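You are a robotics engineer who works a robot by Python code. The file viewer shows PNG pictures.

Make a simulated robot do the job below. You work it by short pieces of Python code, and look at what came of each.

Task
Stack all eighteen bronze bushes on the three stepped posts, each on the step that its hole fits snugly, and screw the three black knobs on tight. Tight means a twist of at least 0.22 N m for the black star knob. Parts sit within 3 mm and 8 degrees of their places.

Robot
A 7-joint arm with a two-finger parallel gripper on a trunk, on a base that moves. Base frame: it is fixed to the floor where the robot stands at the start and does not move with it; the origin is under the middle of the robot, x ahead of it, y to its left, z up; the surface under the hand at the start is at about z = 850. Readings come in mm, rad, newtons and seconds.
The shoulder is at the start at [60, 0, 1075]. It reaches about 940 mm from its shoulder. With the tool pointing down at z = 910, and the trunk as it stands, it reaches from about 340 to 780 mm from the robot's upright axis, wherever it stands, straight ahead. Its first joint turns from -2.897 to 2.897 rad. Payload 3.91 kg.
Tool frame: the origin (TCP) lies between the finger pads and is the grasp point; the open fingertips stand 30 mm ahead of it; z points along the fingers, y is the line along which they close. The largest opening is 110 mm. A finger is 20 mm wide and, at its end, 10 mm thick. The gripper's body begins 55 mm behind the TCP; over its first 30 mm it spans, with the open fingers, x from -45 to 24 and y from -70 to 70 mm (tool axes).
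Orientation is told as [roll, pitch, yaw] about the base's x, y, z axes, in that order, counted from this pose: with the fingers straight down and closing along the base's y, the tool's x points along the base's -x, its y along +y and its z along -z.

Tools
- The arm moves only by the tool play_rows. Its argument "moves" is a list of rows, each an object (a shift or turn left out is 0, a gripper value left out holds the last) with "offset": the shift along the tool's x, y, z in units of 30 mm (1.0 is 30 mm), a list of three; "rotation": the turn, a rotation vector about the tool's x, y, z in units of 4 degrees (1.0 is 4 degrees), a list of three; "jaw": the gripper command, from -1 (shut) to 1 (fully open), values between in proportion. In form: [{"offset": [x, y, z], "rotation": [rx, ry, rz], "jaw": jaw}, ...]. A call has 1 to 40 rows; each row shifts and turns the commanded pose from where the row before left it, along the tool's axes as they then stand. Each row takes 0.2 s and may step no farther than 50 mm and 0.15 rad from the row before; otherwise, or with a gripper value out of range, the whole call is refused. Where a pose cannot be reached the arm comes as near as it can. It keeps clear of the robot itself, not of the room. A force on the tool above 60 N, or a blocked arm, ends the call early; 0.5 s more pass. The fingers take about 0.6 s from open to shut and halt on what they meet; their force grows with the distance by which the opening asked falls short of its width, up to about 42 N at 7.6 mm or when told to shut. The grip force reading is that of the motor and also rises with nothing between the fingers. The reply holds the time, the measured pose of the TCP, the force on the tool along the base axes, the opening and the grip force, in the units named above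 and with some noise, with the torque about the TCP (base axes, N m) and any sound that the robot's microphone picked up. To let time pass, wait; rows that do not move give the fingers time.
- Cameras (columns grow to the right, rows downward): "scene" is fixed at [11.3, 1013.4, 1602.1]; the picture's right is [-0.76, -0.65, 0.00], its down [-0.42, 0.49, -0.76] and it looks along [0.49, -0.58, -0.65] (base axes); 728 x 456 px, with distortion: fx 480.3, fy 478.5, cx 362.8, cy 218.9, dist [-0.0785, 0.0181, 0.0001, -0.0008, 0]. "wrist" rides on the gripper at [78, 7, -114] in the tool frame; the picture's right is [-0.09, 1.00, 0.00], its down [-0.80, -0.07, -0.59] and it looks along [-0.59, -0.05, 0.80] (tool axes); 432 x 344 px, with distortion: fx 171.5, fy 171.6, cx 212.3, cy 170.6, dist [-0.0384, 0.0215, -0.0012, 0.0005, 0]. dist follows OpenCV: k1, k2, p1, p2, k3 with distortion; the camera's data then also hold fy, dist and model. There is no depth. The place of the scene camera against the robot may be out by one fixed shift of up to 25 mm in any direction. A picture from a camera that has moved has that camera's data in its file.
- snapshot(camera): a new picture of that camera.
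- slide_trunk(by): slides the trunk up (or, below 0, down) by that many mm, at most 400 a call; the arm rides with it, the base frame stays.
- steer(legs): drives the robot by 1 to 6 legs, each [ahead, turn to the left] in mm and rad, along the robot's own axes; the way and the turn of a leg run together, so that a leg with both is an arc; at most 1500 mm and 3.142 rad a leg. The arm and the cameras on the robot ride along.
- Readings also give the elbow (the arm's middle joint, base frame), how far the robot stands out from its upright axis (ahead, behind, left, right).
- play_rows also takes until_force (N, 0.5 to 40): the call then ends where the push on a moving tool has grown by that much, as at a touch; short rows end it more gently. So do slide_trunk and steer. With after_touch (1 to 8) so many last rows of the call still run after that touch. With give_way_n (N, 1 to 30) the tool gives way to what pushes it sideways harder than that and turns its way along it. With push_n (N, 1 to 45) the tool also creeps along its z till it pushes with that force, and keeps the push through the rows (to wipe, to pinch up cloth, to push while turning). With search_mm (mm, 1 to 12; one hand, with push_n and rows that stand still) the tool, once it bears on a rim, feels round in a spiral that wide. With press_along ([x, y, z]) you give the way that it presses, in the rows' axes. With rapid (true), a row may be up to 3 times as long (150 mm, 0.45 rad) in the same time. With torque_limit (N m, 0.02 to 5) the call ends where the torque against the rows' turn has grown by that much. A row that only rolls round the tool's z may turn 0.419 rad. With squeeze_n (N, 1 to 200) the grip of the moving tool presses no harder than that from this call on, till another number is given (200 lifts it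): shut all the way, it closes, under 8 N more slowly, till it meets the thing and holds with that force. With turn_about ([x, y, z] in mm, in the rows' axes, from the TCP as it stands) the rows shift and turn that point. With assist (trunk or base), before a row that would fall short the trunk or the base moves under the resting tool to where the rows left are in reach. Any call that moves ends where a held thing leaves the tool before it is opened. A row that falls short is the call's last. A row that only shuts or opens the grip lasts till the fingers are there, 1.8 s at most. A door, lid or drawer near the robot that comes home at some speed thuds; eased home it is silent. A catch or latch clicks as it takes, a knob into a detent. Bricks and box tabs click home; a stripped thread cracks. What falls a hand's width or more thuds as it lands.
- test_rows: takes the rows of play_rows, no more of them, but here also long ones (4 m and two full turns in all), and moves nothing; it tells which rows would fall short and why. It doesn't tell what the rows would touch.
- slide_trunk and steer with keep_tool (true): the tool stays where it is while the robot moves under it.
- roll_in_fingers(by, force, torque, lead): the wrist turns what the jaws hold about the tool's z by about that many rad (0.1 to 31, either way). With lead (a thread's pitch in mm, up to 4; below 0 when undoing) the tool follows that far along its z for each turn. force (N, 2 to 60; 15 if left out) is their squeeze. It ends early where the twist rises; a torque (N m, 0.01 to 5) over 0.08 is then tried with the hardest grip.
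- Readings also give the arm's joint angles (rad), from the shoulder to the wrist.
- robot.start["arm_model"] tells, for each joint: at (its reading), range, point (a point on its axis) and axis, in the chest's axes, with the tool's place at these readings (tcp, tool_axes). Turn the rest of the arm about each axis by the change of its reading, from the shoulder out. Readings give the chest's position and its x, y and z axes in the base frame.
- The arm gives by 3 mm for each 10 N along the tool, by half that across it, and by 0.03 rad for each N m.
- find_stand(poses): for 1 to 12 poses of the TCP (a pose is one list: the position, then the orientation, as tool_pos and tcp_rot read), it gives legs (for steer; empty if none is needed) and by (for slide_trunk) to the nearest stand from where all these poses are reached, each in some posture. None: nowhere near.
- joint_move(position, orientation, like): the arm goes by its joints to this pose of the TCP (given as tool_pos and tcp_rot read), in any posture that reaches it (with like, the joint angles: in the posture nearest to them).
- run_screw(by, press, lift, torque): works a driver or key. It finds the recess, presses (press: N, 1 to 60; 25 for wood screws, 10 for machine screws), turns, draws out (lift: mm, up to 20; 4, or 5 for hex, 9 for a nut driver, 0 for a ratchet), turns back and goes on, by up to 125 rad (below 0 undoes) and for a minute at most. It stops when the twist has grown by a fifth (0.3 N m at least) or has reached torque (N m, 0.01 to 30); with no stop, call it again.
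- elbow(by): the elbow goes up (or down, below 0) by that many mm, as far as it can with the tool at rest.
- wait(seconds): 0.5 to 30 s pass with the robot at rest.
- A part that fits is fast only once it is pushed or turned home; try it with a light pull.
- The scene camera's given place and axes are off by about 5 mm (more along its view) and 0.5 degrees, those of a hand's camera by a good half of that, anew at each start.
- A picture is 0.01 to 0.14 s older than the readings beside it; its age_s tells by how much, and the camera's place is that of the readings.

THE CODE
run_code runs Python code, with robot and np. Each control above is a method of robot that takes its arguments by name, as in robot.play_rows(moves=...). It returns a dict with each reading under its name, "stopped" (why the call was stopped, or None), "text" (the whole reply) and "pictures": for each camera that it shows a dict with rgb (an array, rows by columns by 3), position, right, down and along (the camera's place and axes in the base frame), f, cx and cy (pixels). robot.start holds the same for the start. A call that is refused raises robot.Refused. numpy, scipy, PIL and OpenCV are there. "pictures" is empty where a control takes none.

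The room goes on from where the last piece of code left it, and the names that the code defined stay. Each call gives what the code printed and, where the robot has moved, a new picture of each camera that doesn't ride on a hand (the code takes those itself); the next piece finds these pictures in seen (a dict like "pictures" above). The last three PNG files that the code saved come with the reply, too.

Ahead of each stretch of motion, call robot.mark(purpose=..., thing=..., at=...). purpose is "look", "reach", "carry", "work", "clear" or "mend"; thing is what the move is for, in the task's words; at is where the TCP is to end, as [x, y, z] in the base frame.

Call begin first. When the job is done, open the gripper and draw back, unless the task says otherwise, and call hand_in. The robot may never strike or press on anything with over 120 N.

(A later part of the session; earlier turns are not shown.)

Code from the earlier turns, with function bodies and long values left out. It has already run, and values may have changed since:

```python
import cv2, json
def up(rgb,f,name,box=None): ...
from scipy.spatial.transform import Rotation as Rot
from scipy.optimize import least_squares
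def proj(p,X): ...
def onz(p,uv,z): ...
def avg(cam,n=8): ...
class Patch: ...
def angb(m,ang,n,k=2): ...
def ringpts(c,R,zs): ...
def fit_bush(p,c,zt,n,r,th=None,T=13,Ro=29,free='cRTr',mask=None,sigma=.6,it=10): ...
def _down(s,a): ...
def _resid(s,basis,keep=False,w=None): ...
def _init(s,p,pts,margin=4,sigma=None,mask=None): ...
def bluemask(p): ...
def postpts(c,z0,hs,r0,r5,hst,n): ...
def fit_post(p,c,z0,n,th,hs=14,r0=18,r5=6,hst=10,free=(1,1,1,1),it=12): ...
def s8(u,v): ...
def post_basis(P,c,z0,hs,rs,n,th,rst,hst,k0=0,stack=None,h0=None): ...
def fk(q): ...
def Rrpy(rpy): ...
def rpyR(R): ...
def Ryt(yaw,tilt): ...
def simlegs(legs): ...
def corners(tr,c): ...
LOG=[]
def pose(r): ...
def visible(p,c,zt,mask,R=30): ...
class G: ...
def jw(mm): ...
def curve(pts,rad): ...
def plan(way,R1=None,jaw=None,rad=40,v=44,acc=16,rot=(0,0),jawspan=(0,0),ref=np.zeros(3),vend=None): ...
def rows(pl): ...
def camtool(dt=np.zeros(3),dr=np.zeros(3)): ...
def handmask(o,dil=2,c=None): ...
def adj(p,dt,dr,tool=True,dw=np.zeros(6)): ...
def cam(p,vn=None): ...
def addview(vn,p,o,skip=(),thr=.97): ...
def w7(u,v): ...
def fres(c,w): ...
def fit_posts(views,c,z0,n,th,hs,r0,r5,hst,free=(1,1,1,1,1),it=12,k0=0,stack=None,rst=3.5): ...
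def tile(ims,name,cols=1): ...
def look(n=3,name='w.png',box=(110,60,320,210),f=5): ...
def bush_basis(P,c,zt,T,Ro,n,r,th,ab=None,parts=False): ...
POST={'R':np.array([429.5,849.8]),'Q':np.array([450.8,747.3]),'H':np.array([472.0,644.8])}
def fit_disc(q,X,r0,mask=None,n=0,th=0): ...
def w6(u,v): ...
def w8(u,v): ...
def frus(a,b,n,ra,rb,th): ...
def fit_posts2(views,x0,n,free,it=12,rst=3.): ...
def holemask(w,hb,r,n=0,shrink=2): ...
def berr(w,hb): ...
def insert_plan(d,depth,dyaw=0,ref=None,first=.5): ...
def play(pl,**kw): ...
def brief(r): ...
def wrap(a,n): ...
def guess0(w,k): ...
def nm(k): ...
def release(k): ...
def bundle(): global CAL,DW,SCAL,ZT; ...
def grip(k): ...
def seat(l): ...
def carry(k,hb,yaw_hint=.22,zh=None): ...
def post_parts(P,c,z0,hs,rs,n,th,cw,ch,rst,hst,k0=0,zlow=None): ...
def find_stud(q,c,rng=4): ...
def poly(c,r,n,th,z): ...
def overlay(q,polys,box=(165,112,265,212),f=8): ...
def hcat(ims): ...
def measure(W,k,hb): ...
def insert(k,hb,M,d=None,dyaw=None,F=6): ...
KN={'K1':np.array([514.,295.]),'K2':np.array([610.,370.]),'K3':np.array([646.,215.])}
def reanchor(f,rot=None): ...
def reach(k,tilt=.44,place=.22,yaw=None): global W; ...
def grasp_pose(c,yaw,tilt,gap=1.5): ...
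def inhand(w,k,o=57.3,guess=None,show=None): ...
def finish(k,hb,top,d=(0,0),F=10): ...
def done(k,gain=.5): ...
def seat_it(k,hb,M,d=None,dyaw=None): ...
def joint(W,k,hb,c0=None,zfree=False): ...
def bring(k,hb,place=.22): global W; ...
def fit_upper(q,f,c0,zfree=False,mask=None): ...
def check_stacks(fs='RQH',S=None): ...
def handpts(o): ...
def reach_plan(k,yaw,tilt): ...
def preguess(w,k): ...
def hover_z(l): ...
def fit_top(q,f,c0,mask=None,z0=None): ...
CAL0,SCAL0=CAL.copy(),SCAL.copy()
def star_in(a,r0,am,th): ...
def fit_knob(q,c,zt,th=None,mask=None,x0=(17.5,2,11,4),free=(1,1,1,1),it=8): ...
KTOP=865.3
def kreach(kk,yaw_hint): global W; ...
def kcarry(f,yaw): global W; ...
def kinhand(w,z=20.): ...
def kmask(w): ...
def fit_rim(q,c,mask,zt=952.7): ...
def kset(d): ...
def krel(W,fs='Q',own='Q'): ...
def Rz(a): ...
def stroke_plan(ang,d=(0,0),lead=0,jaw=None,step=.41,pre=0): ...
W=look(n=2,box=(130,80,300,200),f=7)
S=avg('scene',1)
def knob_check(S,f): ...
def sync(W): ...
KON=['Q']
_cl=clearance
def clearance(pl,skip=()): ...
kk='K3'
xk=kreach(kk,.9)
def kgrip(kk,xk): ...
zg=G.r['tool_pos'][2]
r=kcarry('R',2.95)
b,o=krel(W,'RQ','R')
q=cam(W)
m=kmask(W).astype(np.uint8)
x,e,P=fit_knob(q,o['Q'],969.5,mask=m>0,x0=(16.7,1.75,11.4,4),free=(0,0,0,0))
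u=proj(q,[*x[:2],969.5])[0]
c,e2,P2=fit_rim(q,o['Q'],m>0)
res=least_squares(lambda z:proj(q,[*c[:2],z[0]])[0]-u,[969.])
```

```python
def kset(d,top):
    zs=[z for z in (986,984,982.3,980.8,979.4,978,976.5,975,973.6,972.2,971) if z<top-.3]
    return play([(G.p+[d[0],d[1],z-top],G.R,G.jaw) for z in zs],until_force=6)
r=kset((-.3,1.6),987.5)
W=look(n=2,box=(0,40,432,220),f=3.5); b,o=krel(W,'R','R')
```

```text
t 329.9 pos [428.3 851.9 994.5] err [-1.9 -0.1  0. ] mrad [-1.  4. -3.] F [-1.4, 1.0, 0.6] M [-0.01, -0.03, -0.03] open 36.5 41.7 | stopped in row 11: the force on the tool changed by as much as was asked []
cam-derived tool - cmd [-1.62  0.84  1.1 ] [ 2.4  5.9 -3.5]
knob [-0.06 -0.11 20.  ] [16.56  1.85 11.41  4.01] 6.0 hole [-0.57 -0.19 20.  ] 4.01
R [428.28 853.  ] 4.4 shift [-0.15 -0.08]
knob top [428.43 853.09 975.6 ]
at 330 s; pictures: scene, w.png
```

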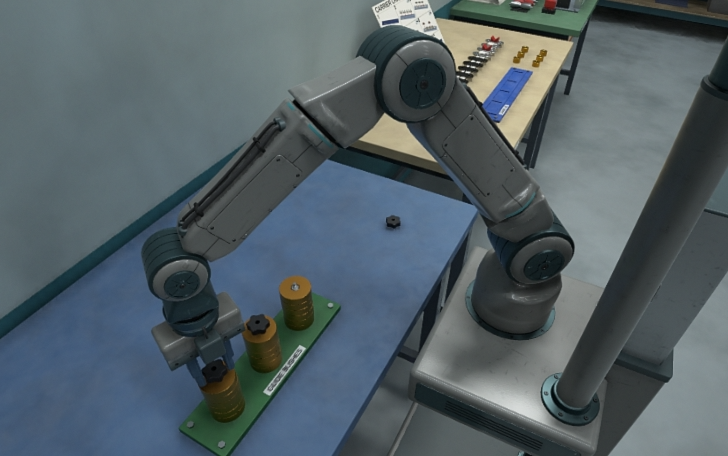

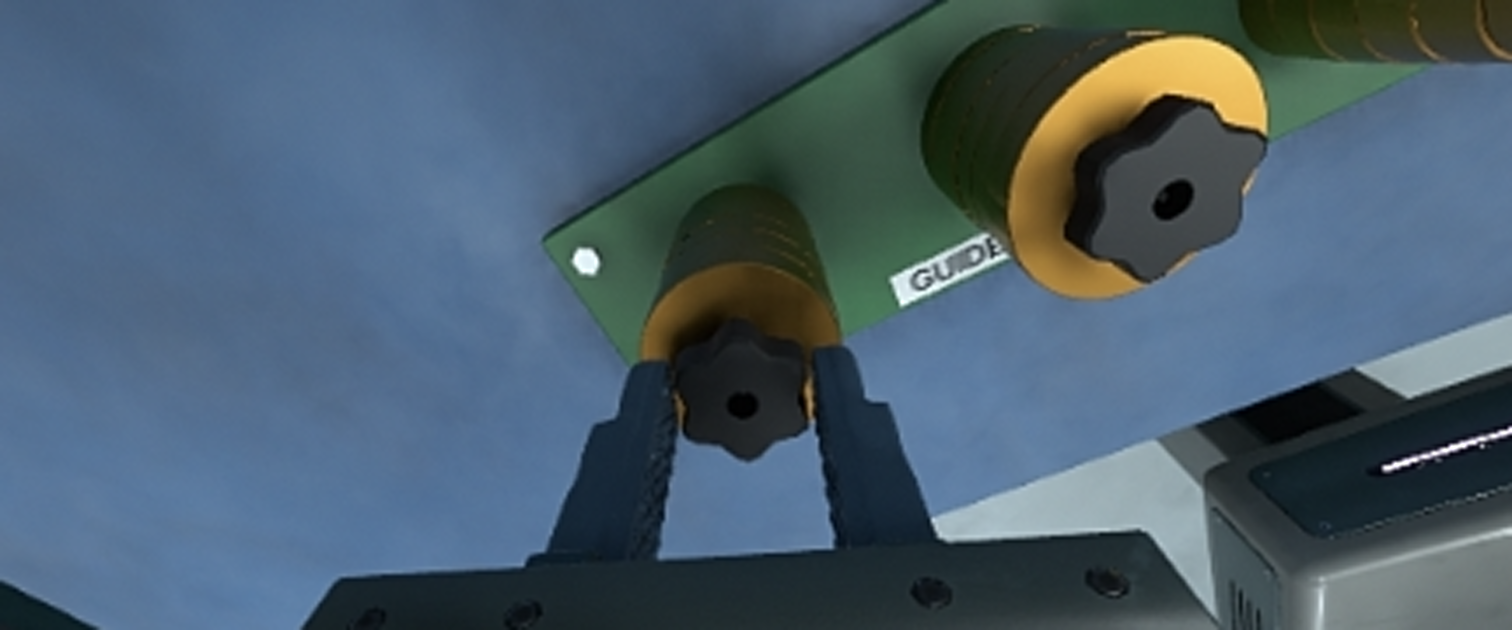

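```python
def screw(f,ang=3.69,d=(0,0),pre=0):
    global W
    robot.mark(purpose='work',thing='black star knob',at=[*POST[f],990])
    r=play(stroke_plan(ang,d,pre=pre),push_n=5,torque_limit=.18); assert not r['stopped'] and r['tool_pos'][2]<996.5 and np.hypot(*r['contact_force'][:2])<14
    r=robot.roll_in_fingers(by=31,force=15,torque=.32,lead=1.25); LOG.append(r); G.r=r; print(r['text'])
    G.p,G.R=pose(r); G.jaw=jw(r['opening'])
    W=look(n=2,box=(0,0,432,220),f=3.5); TIGHT[f]=W
    S=avg('scene',1); up(S['rgb'],7,'s.png',(180,265,330,430))
TIGHT={}
screw('R')
```

```text
t 332.5 pos [428.9 849.8 994.8] err [-1.3 -2.2  0.3] mrad [ 2. -6.  3.] F [1.4, 2.6, 1.8] M [0.01, 0.03, 0.07] open 36.5 41.6 |  []
time: 395.5
tool_pos: [428.1, 852.0, 989.2]
tcp_rot: [-0.003, 0.001, 0.003]
contact_force: [0.9, -0.4, -1.5]
mean force: [-0.49, -0.06, 0.66]
ft_torque: [0.02, 0.04, 0.04]
opening: 56.1
gripper_force: 0.0
joint angles: [-1.018, 0.56, -0.253, 1.686, 0.168, 0.918, 0.916]
elbow: [250.5, 606.7, 1379.2]
trunk travel left (down, up): [-521.0, 89.0]
robot x, y, heading: [108.3, 378.2, 0.22]
stands out: [476.0, 257.0, 451.0, 258.0]
chest position: [107.1, 379.1, 1077.4]
chest axes: [[0.9755, 0.2202, 0.0], [-0.2202, 0.9755, -0.0003], [0.0, 0.0003, 1.0]]
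fingers rolled: 22.235
strokes: 10
stopped: the twist at the wrist rose to the torque asked for
cam-derived tool - cmd [ 0.68 -1.07  1.05] [-2.6 -2.4 -0.8]
at 396 s; pictures: scene, w.png, s.png
```

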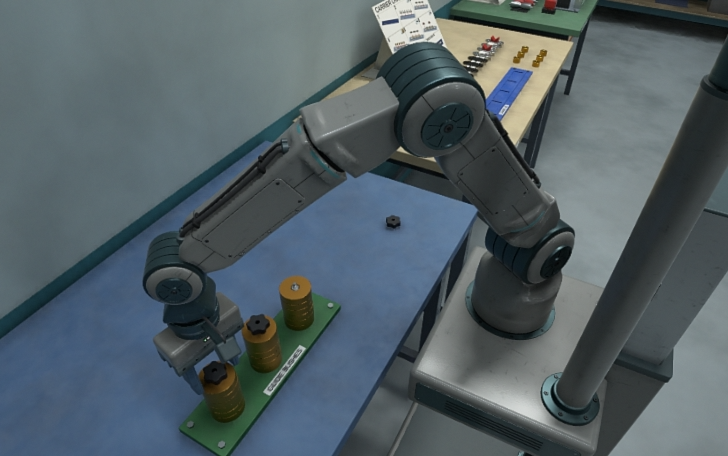

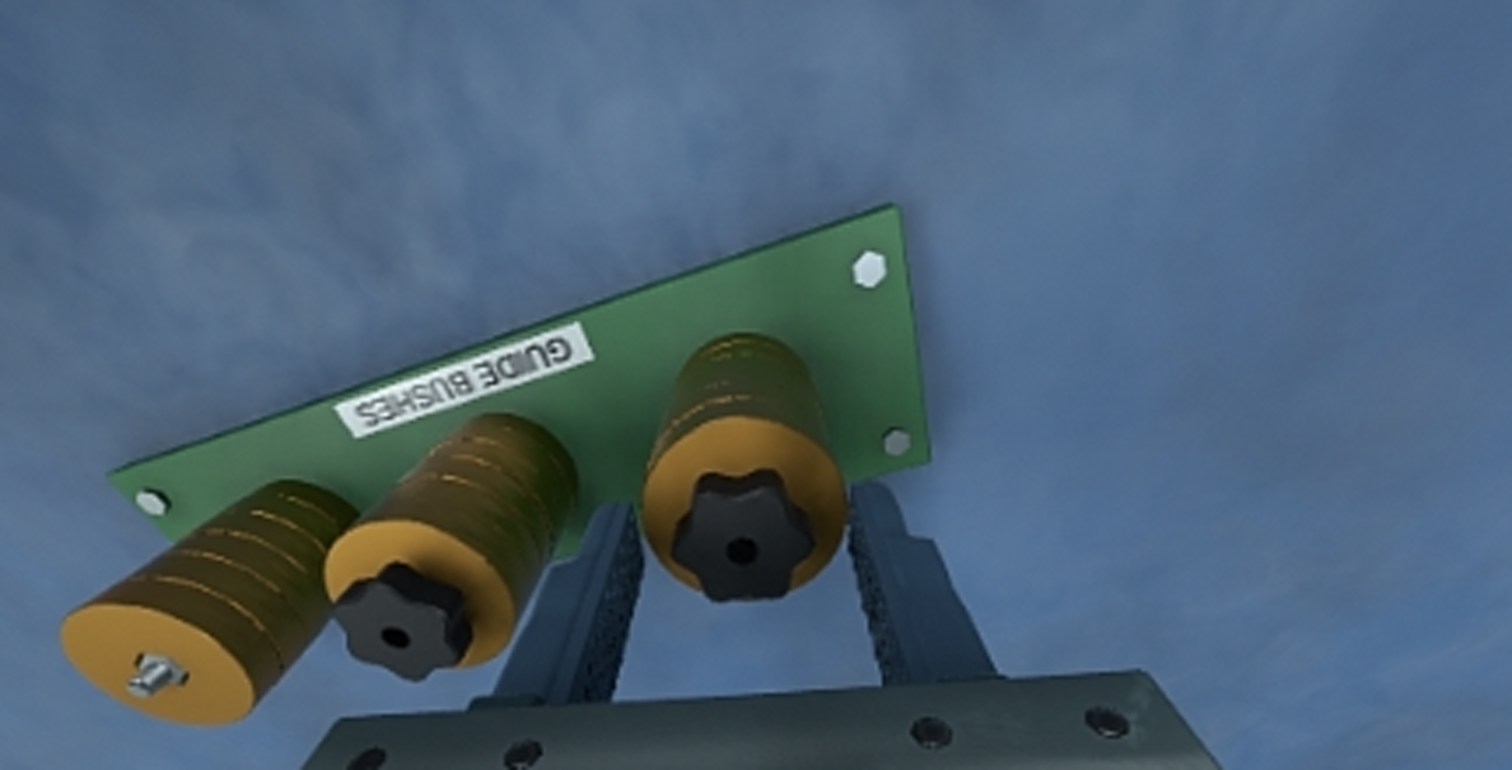

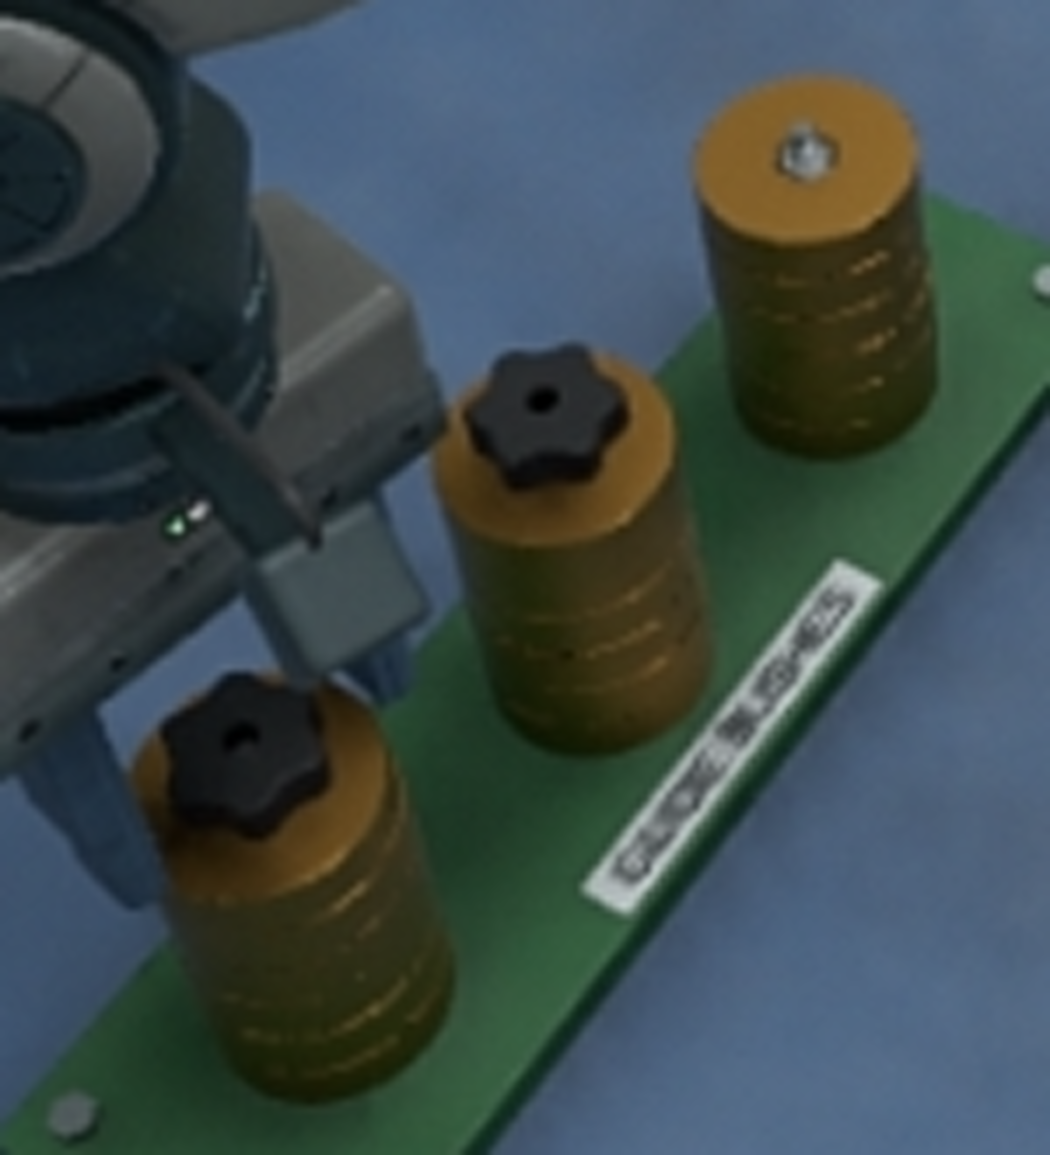

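```python
sync(W); KON.append('R')
kk='K1'; xk=kreach(kk,1.3)
assert np.linalg.norm(xk[:2]-KN[kk])<5 and abs(xk[3]-16.7)<.6
kgrip(kk,xk); zg=G.r['tool_pos'][2]; r=kcarry('H',2.95)
b,o=krel(W,'H','H'); print(zg-KTOP)
```

```text
K1 yaw 1.32 clear (6.0, 'K1', 18) every row is in reach 19
t 399.8 pos [519.8 293.5 907.5] err [3.46 0.88 2.2 ] mrad [1. 5. 4.] F [0.7, 0.9, -0.9] M [0.04, -0.01, -0.03] open 52.8 0.1 |  []
cam-derived tool - cmd [2.53 1.26 0.25] [2.1 3.8 3.3]
[515.6  293.97   0.27  16.51   1.75  11.33   3.97] 0.2922219734605029 3.154156478217119 in tool [ 0.77  3.03 40.27] [0.117, 0.435, -0.433, 2.299, 0.396, 0.482, -1.965]
knob in tool [ 0.11  2.99 41.54]
t 401.0 pos [516.2 295.7 882.5] err [-0.08  1.32 -2.49] mrad [-4. -2.  5.] F [-1.1, 0.5, 0.0] M [-0.04, -0.01, 0.05] open 52.8 0.0 |  []
t 402.0 pos [516.  295.9 882.4] err [-0.28  1.52 -2.59] mrad [-3. -0.  5.] F [0.1, -0.1, -0.2] M [0.02, 0.03, 0.04] open 34.2 42.3 |  ['mean force: [-0.19, 0.05, 0.06]']
t 406.6 pos [ 469.3  645.5 1003.1] err [-3.   0.6 -1.9] mrad [-2.  2.  3.] F [0.4, -0.8, -0.7] M [0.01, -0.01, -0.04] open 34.2 41.8 |  []
[-0.513, 0.243, -0.045, 2.142, 0.017, 0.759, -2.274] ["joints allow a turn about the tool's z of: [6.283, -0.873]"]
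cam-derived tool - cmd [-1.87  2.23 -1.56] [2.  2.6 2.4]
knob [-0.02 -0.37 20.  ] [17.55  1.82  8.68  4.05] 10.0 hole [-1.15 -0.37 20.  ] 4.15
H [471.03 647.22] 2.7 shift [ 1.22 -0.43]
knob top [469.8  647.65 983.44]
17.100000000000023
at 407 s; pictures: scene, p.png, f.png, w.png
```

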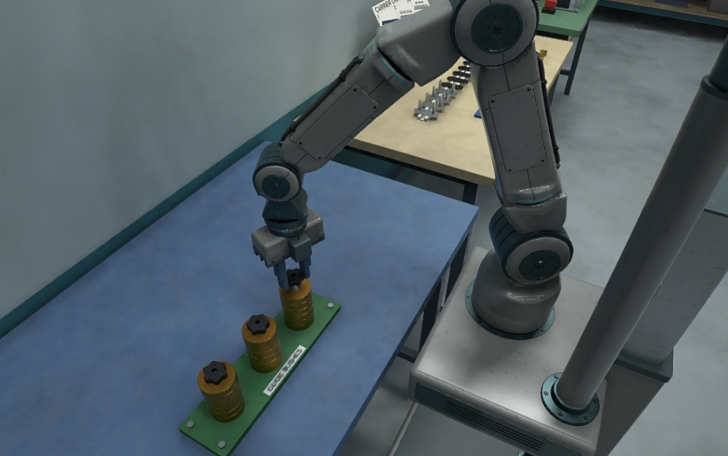

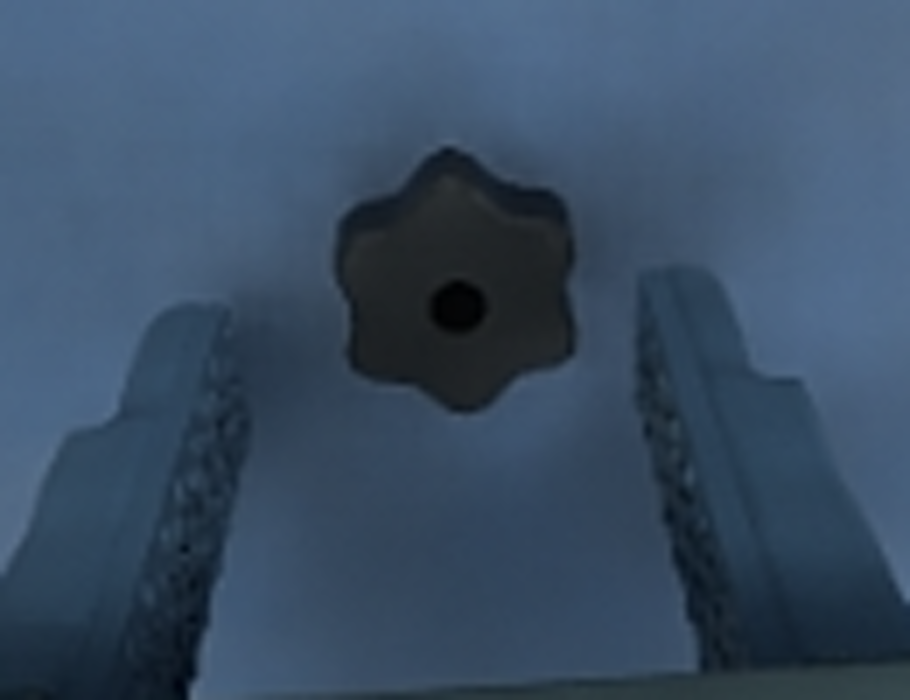

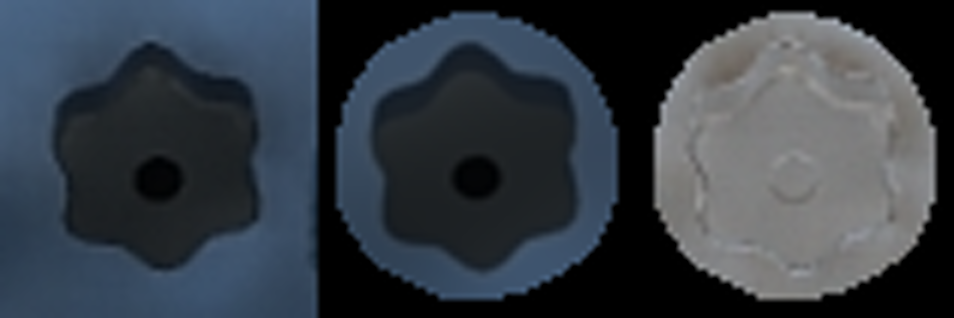

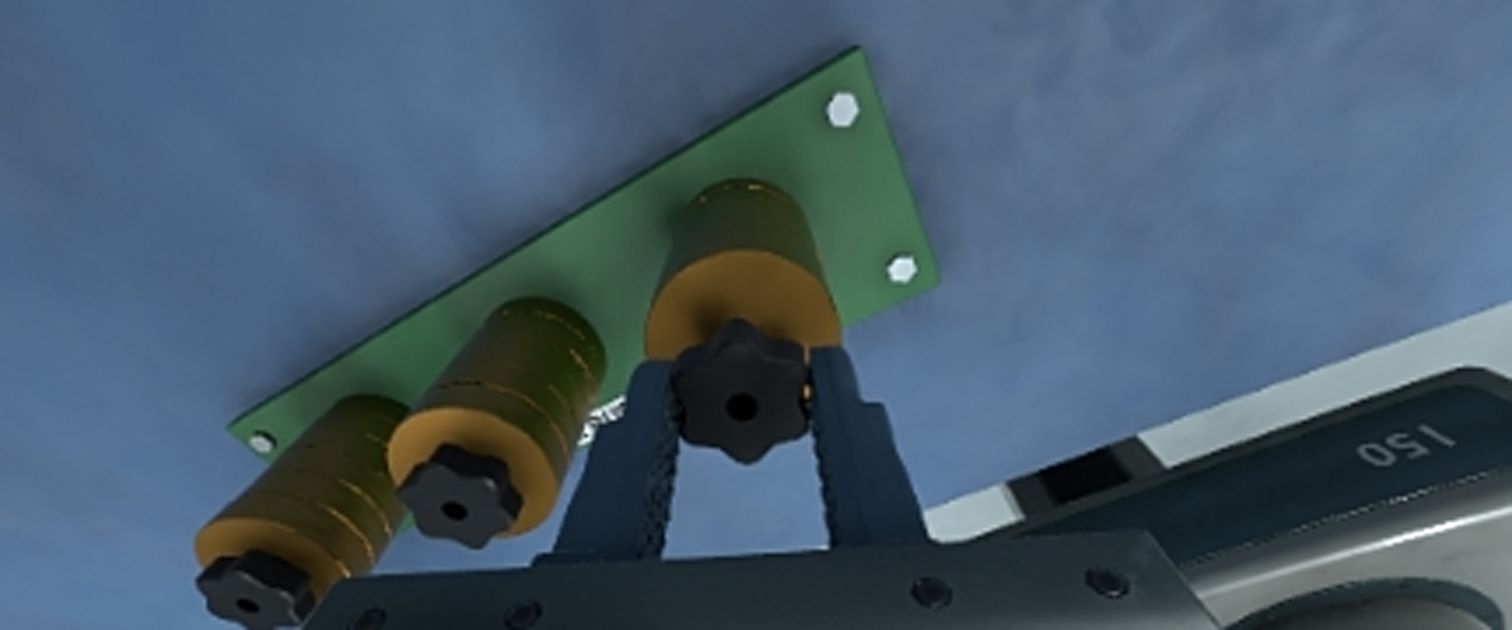

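```python
def krel2(W,z):
    kb=kinhand(W,z)+[.5,0,0]; tp,tR=W['tool']; b=tp+tR@kb; x,e,P=fit_rim(cam(W),POST['H'],kmask(W)); print('knob top',b,'shift',x[:2]-b[:2],round(e,1)); return b,x[:2]-b[:2],kb
b,d,kb=krel2(W,17.6)
assert np.linalg.norm(d)<1
r=kset(d,b[2]-.1)
W=look(n=2,box=(0,40,432,220),f=3.5); b,d,kb=krel2(W,17.6)
```

```text
knob [ 1.62 -0.25 17.6 ] [17.4   1.78  7.88  3.88] 9.9 hole [ 0.34 -0.23 17.6 ] 4.07
knob top [471.25 647.23 985.84] shift [-0.22 -0.01] 2.7
t 408.6 pos [469.6 644.7 995.3] err [-2.48 -0.19  0.  ] mrad [-1.  4.  3.] F [-0.5, 0.8, 0.6] M [-0.01, -0.02, 0.0] open 34.2 41.8 | stopped in row 8: the force on the tool changed by as much as was asked []
cam-derived tool - cmd [-1.14  1.6  -0.55] [1.7 4.2 2.7]
knob [ 1.56 -0.11 17.59] [17.37  1.87  7.69  4.01] 8.8 hole [ 0.23 -0.23 17.6 ] 4.08
knob top [471.62 646.6  977.15] shift [-0.4  -0.06] 3.2
at 409 s; pictures: scene, w.png
```

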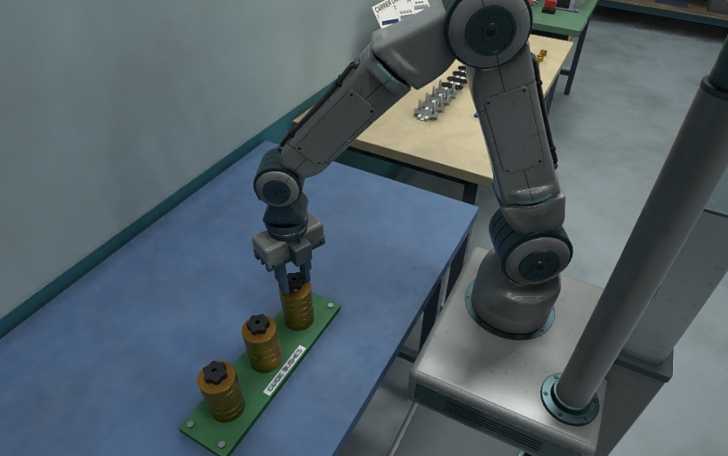

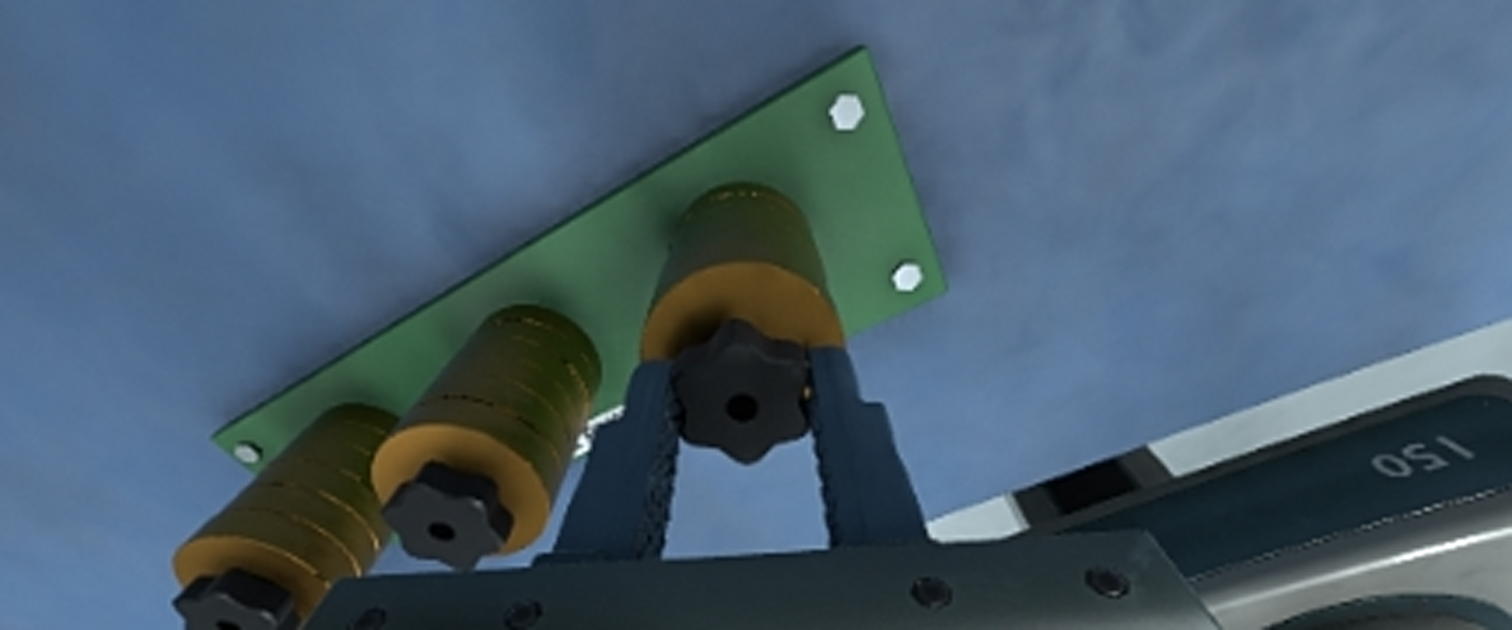

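```python
robot.mark(purpose='work',thing='black star knob',at=[*POST['H'],988])
pl=stroke_plan(3.69); sh=G.R@[.5,0,0]; pl=[(p+sh*min(1,i/5),R,j) for i,(p,R,j) in enumerate(pl)]
r=play(pl,push_n=5,torque_limit=.18)
W=look(n=1,name='a.png',box=(130,80,300,200),f=5); b,d,kb=krel2(W,17.6)
assert not r['stopped'] and (r['tool_pos'][2]-17.6+b[2])/2<976 and np.hypot(*r['contact_force'][:2])<14 and np.linalg.norm(d)<1.5
r=robot.roll_in_fingers(by=31,force=15,torque=.32,lead=1.25); LOG.append(r); G.r=r; print(r['text'])
G.p,G.R=pose(r); G.jaw=jw(r['opening'])
W=look(n=2,box=(0,0,432,220),f=3.5); TIGHT['H']=W
S=avg('scene',1); up(S['rgb'],7,'s.png',(180,265,330,430))
```

```text
t 411.2 pos [473.6 643.4 992.7] err [ 1.03 -1.4  -2.6 ] mrad [ 1. -2.  5.] F [0.6, 1.8, 2.2] M [0.0, 0.02, 0.06] open 34.2 41.6 |  []
cam-derived tool - cmd [-1.22 -0.43 -2.75] [-2.1 -2.4  6.4]
knob [ 0.41 -0.23 17.6 ] [16.54  1.85 12.16  3.99] 9.1 hole [ 0.05 -0.17 17.6 ] 3.92
knob top [470.87 644.57 974.95] shift [ 0.4  -0.59] 5.7
time: 472.4
tool_pos: [471.7, 644.6, 986.6]
tcp_rot: [-0.002, -0.016, -0.659]
contact_force: [0.9, 0.1, 0.3]
mean force: [-0.05, 0.0, -0.1]
ft_torque: [-0.02, 0.02, -0.03]
opening: 53.6
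gripper_force: 0.1
joint angles: [-0.958, 0.311, -0.545, 2.155, 0.215, 0.726, 1.155]
elbow: [237.8, 521.8, 1428.2]
trunk travel left (down, up): [-521.0, 89.0]
robot x, y, heading: [108.3, 378.2, 0.22]
stands out: [471.0, 257.0, 273.0, 258.0]
chest position: [107.2, 379.0, 1077.3]
chest axes: [[0.9755, 0.2201, 0.0], [-0.2201, 0.9755, -0.0002], [0.0, 0.0002, 1.0]]
fingers rolled: 22.777
strokes: 10
stopped: the twist at the wrist rose to the torque asked for
cam-derived tool - cmd [-0.85  1.16 -0.34] [-2.2 -1.  -1.6]
at 472 s; pictures: scene, a.png, w.png, s.png
```

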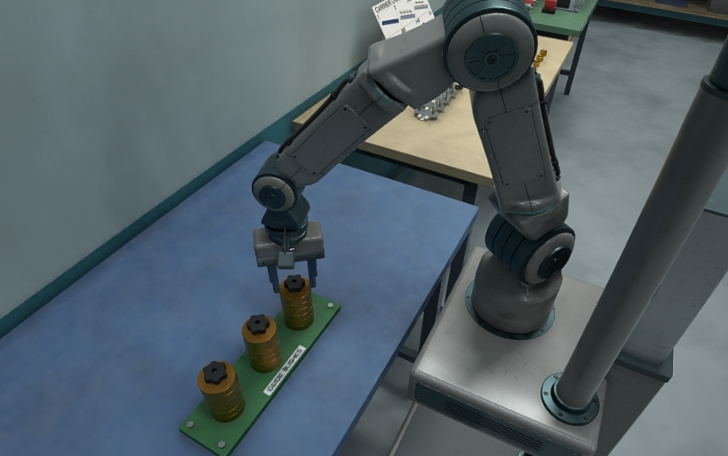

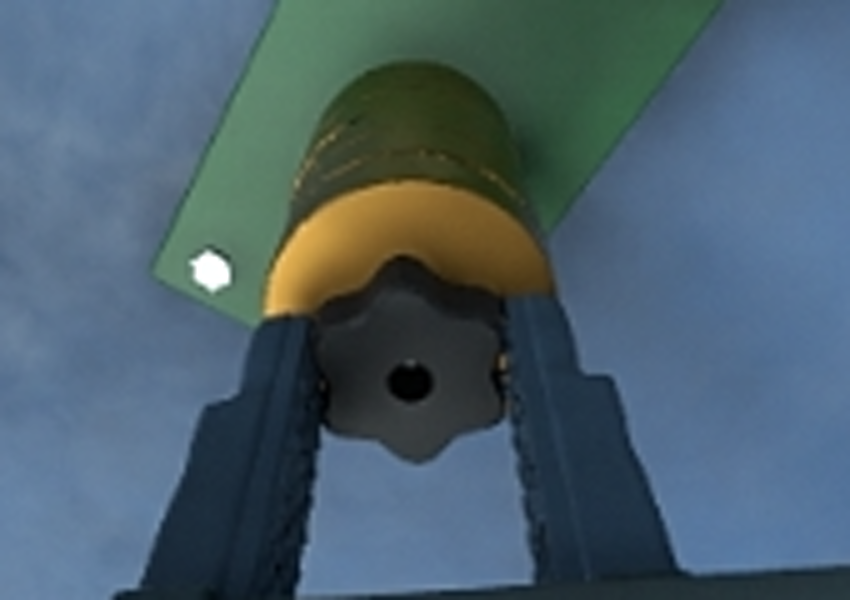

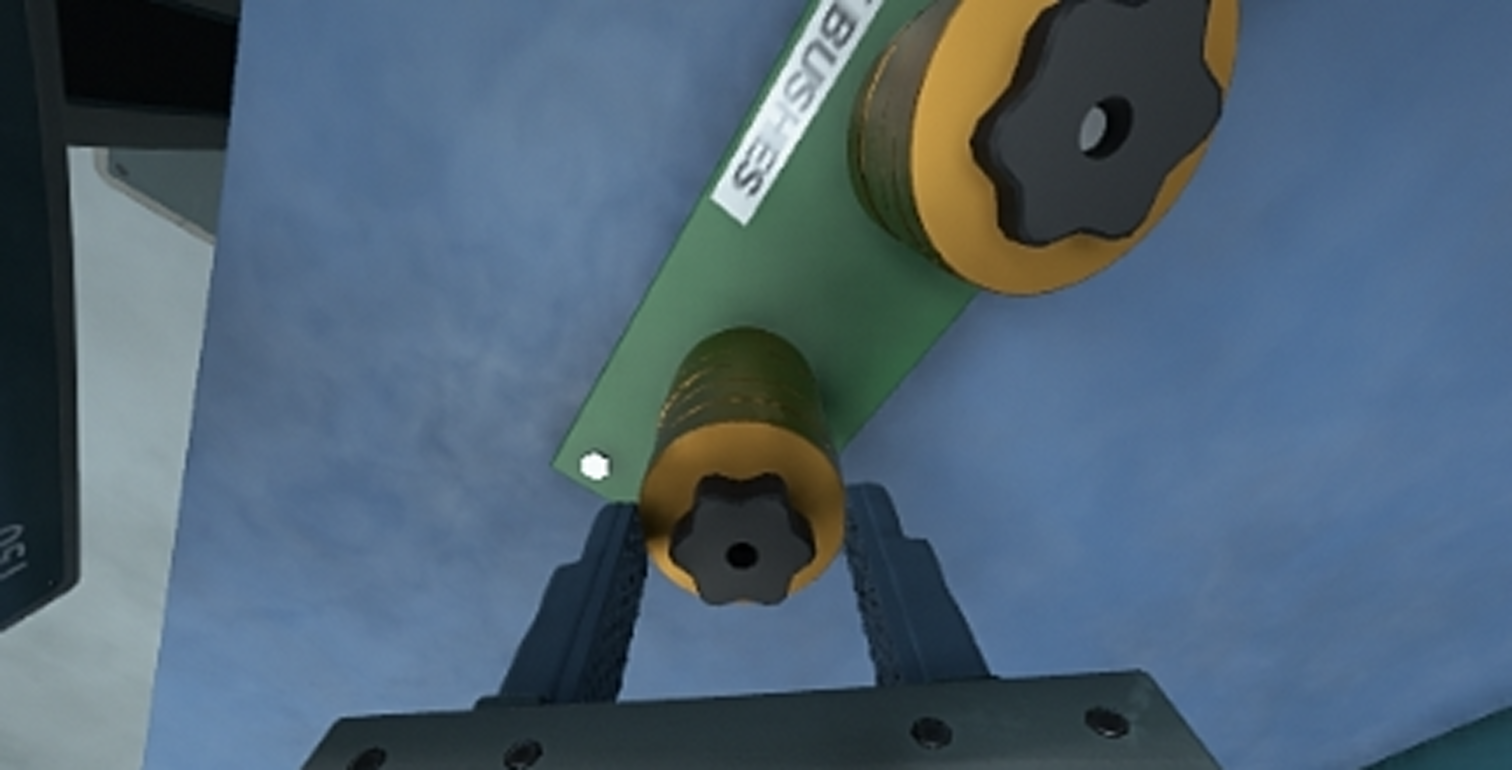

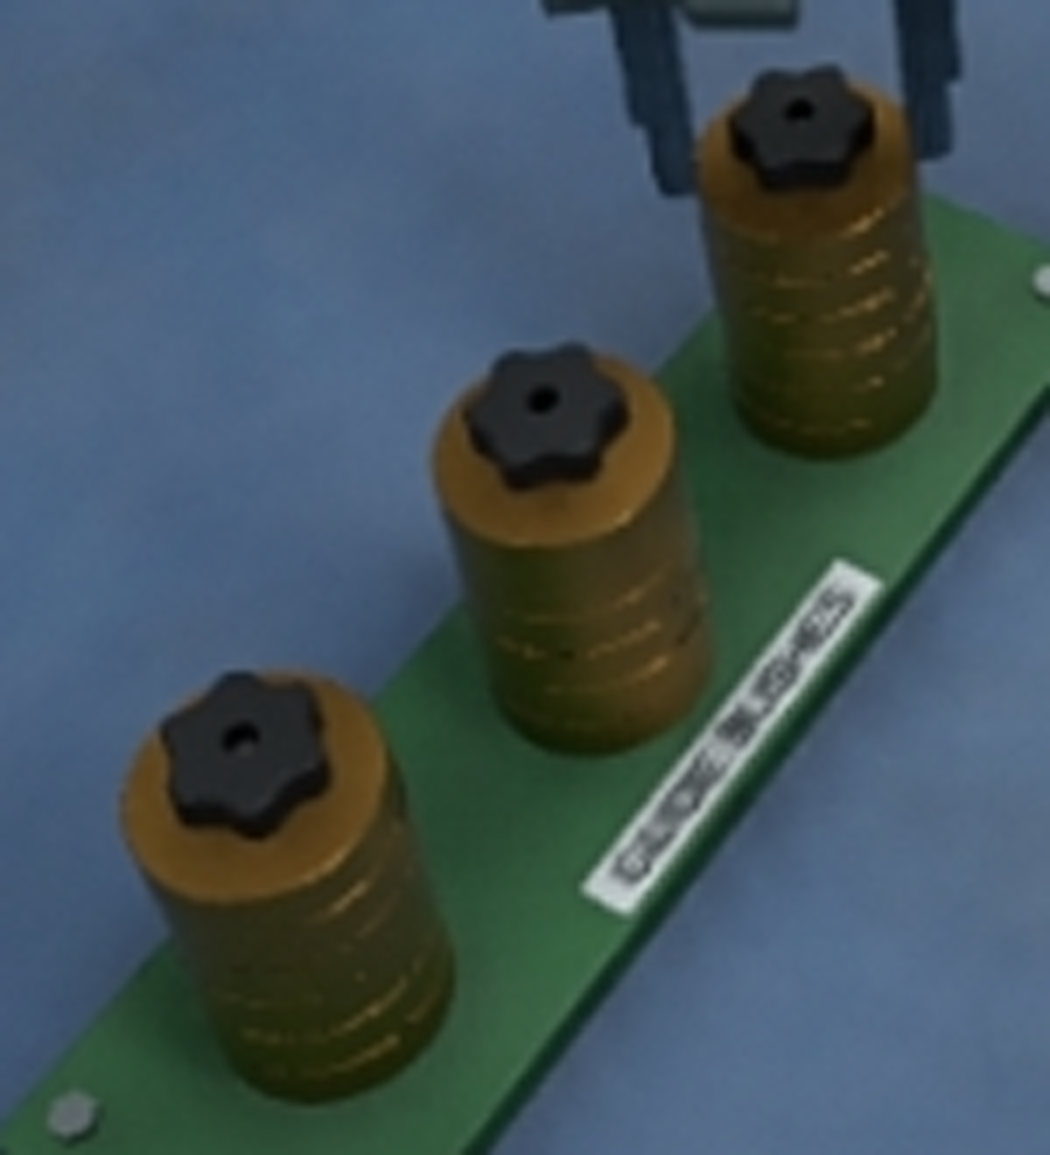

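```python
sync(W); end=G.p+[0,0,150]
robot.mark(purpose='clear',thing='black star knob',at=end.tolist())
r=play(plan([end],jaw=1.,jawspan=(0,30)))
S=avg('scene',2); W=look(n=3,box=(0,0,432,220),f=3.5)
for f in 'RQH': knob_check(S,f)
knob_check(W,'H'); knob_check(W,'Q')
for f in 'RQH':
    print(f,'stack top vs post axis in the scene picture',onz(cam(S),proj(adj(S,SCAL0[:3],SCAL0[3:],False),[*{'R':(429.19,849.86),'Q':(450.61,747.71),'H':POST['H']}[f],935]),935)[0,:2])
print([l for r_ in LOG for l in r_['text'].split('\n') if any(w in l.lower() for w in ('sound','crack','thud','click','heard'))])
up(S['rgb'],7,'s.png',(170,255,350,456))
```

```text
t 474.1 pos [ 468.4  646.9 1137.6] err [-2.87  1.72  1.17] mrad [ 3. -1.  1.] F [0.1, -1.0, -0.1] M [0.06, 0.0, 0.01] open 108.4 0.0 |  []
cam-derived tool - cmd [-2.62  1.2   1.32] [ 0.5 -0.2 -1.9]
R stack [428.63 851.  ] knob top above bush [17.87] px off [-0.24  0.09] 5.2
Q stack [449.66 748.11] knob top above bush [17.69] px off [ 0.07 -0.02] 4.2
H stack [471.25 645.67] knob top above bush [17.77] px off [-0.01  0.  ] 4.1
H stack [471.35 643.55] knob top above bush [16.73] px off [0.02 0.  ] 14.6
Q stack [449.74 746.44] knob top above bush [18.02] px off [-0.   -0.13] 14.6
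R stack top vs post axis in the scene picture [428.71 850.24]
Q stack top vs post axis in the scene picture [450.26 747.88]
H stack top vs post axis in the scene picture [471.27 644.89]
[]
at 474 s; pictures: scene, w.png, s.png
```

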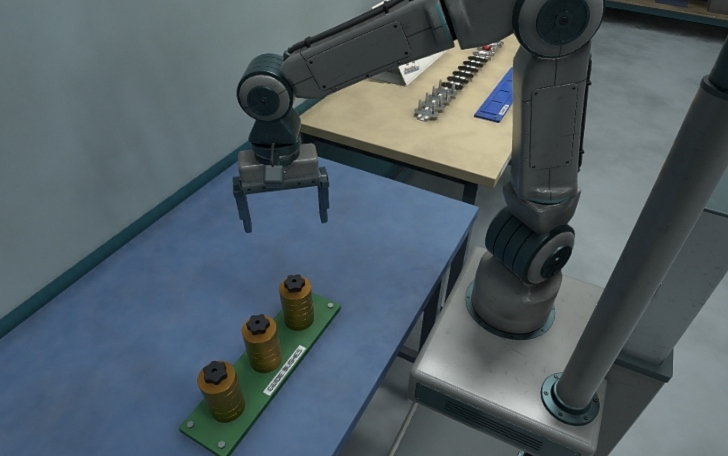

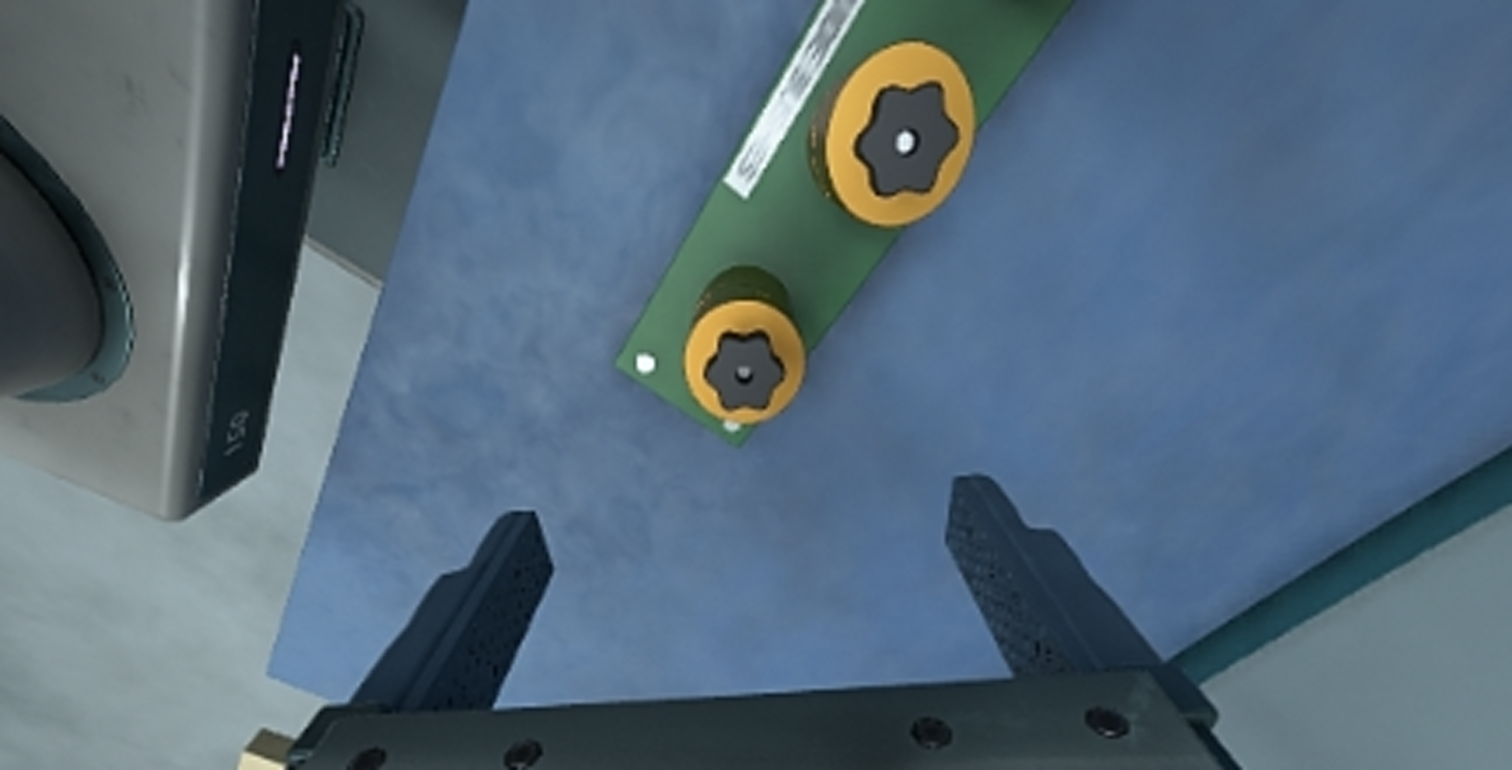

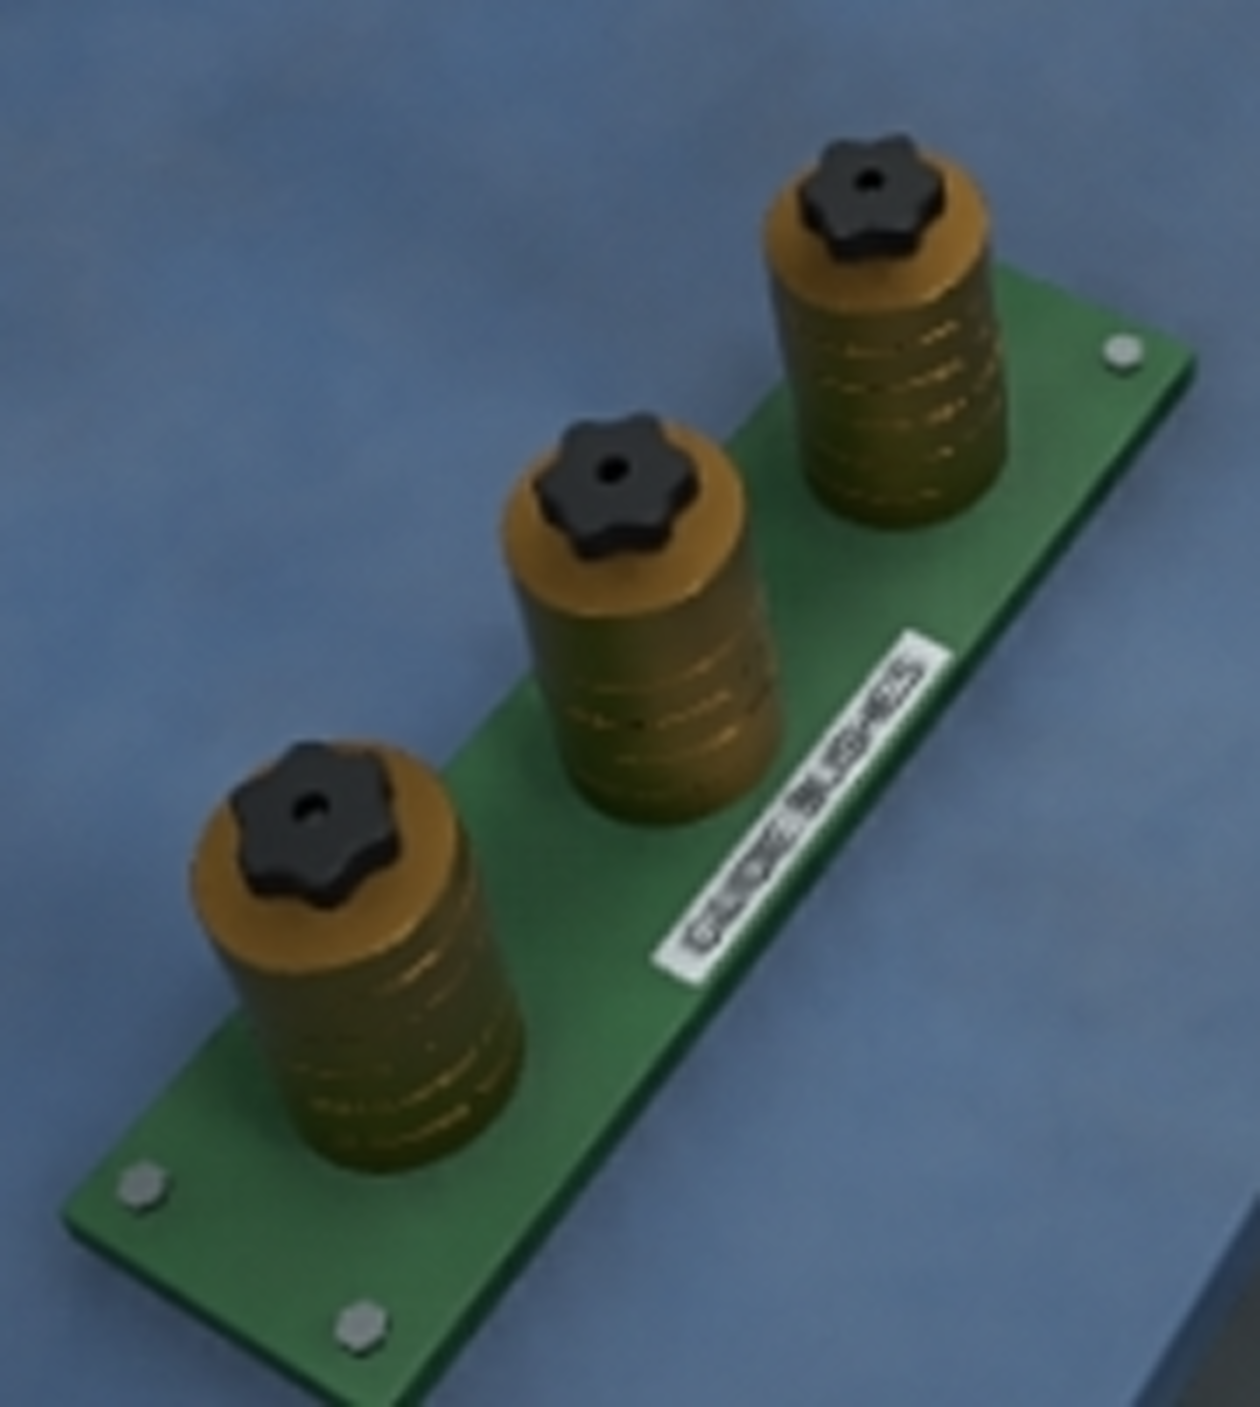

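Request:
hand_in()

```text
Handed in.
```

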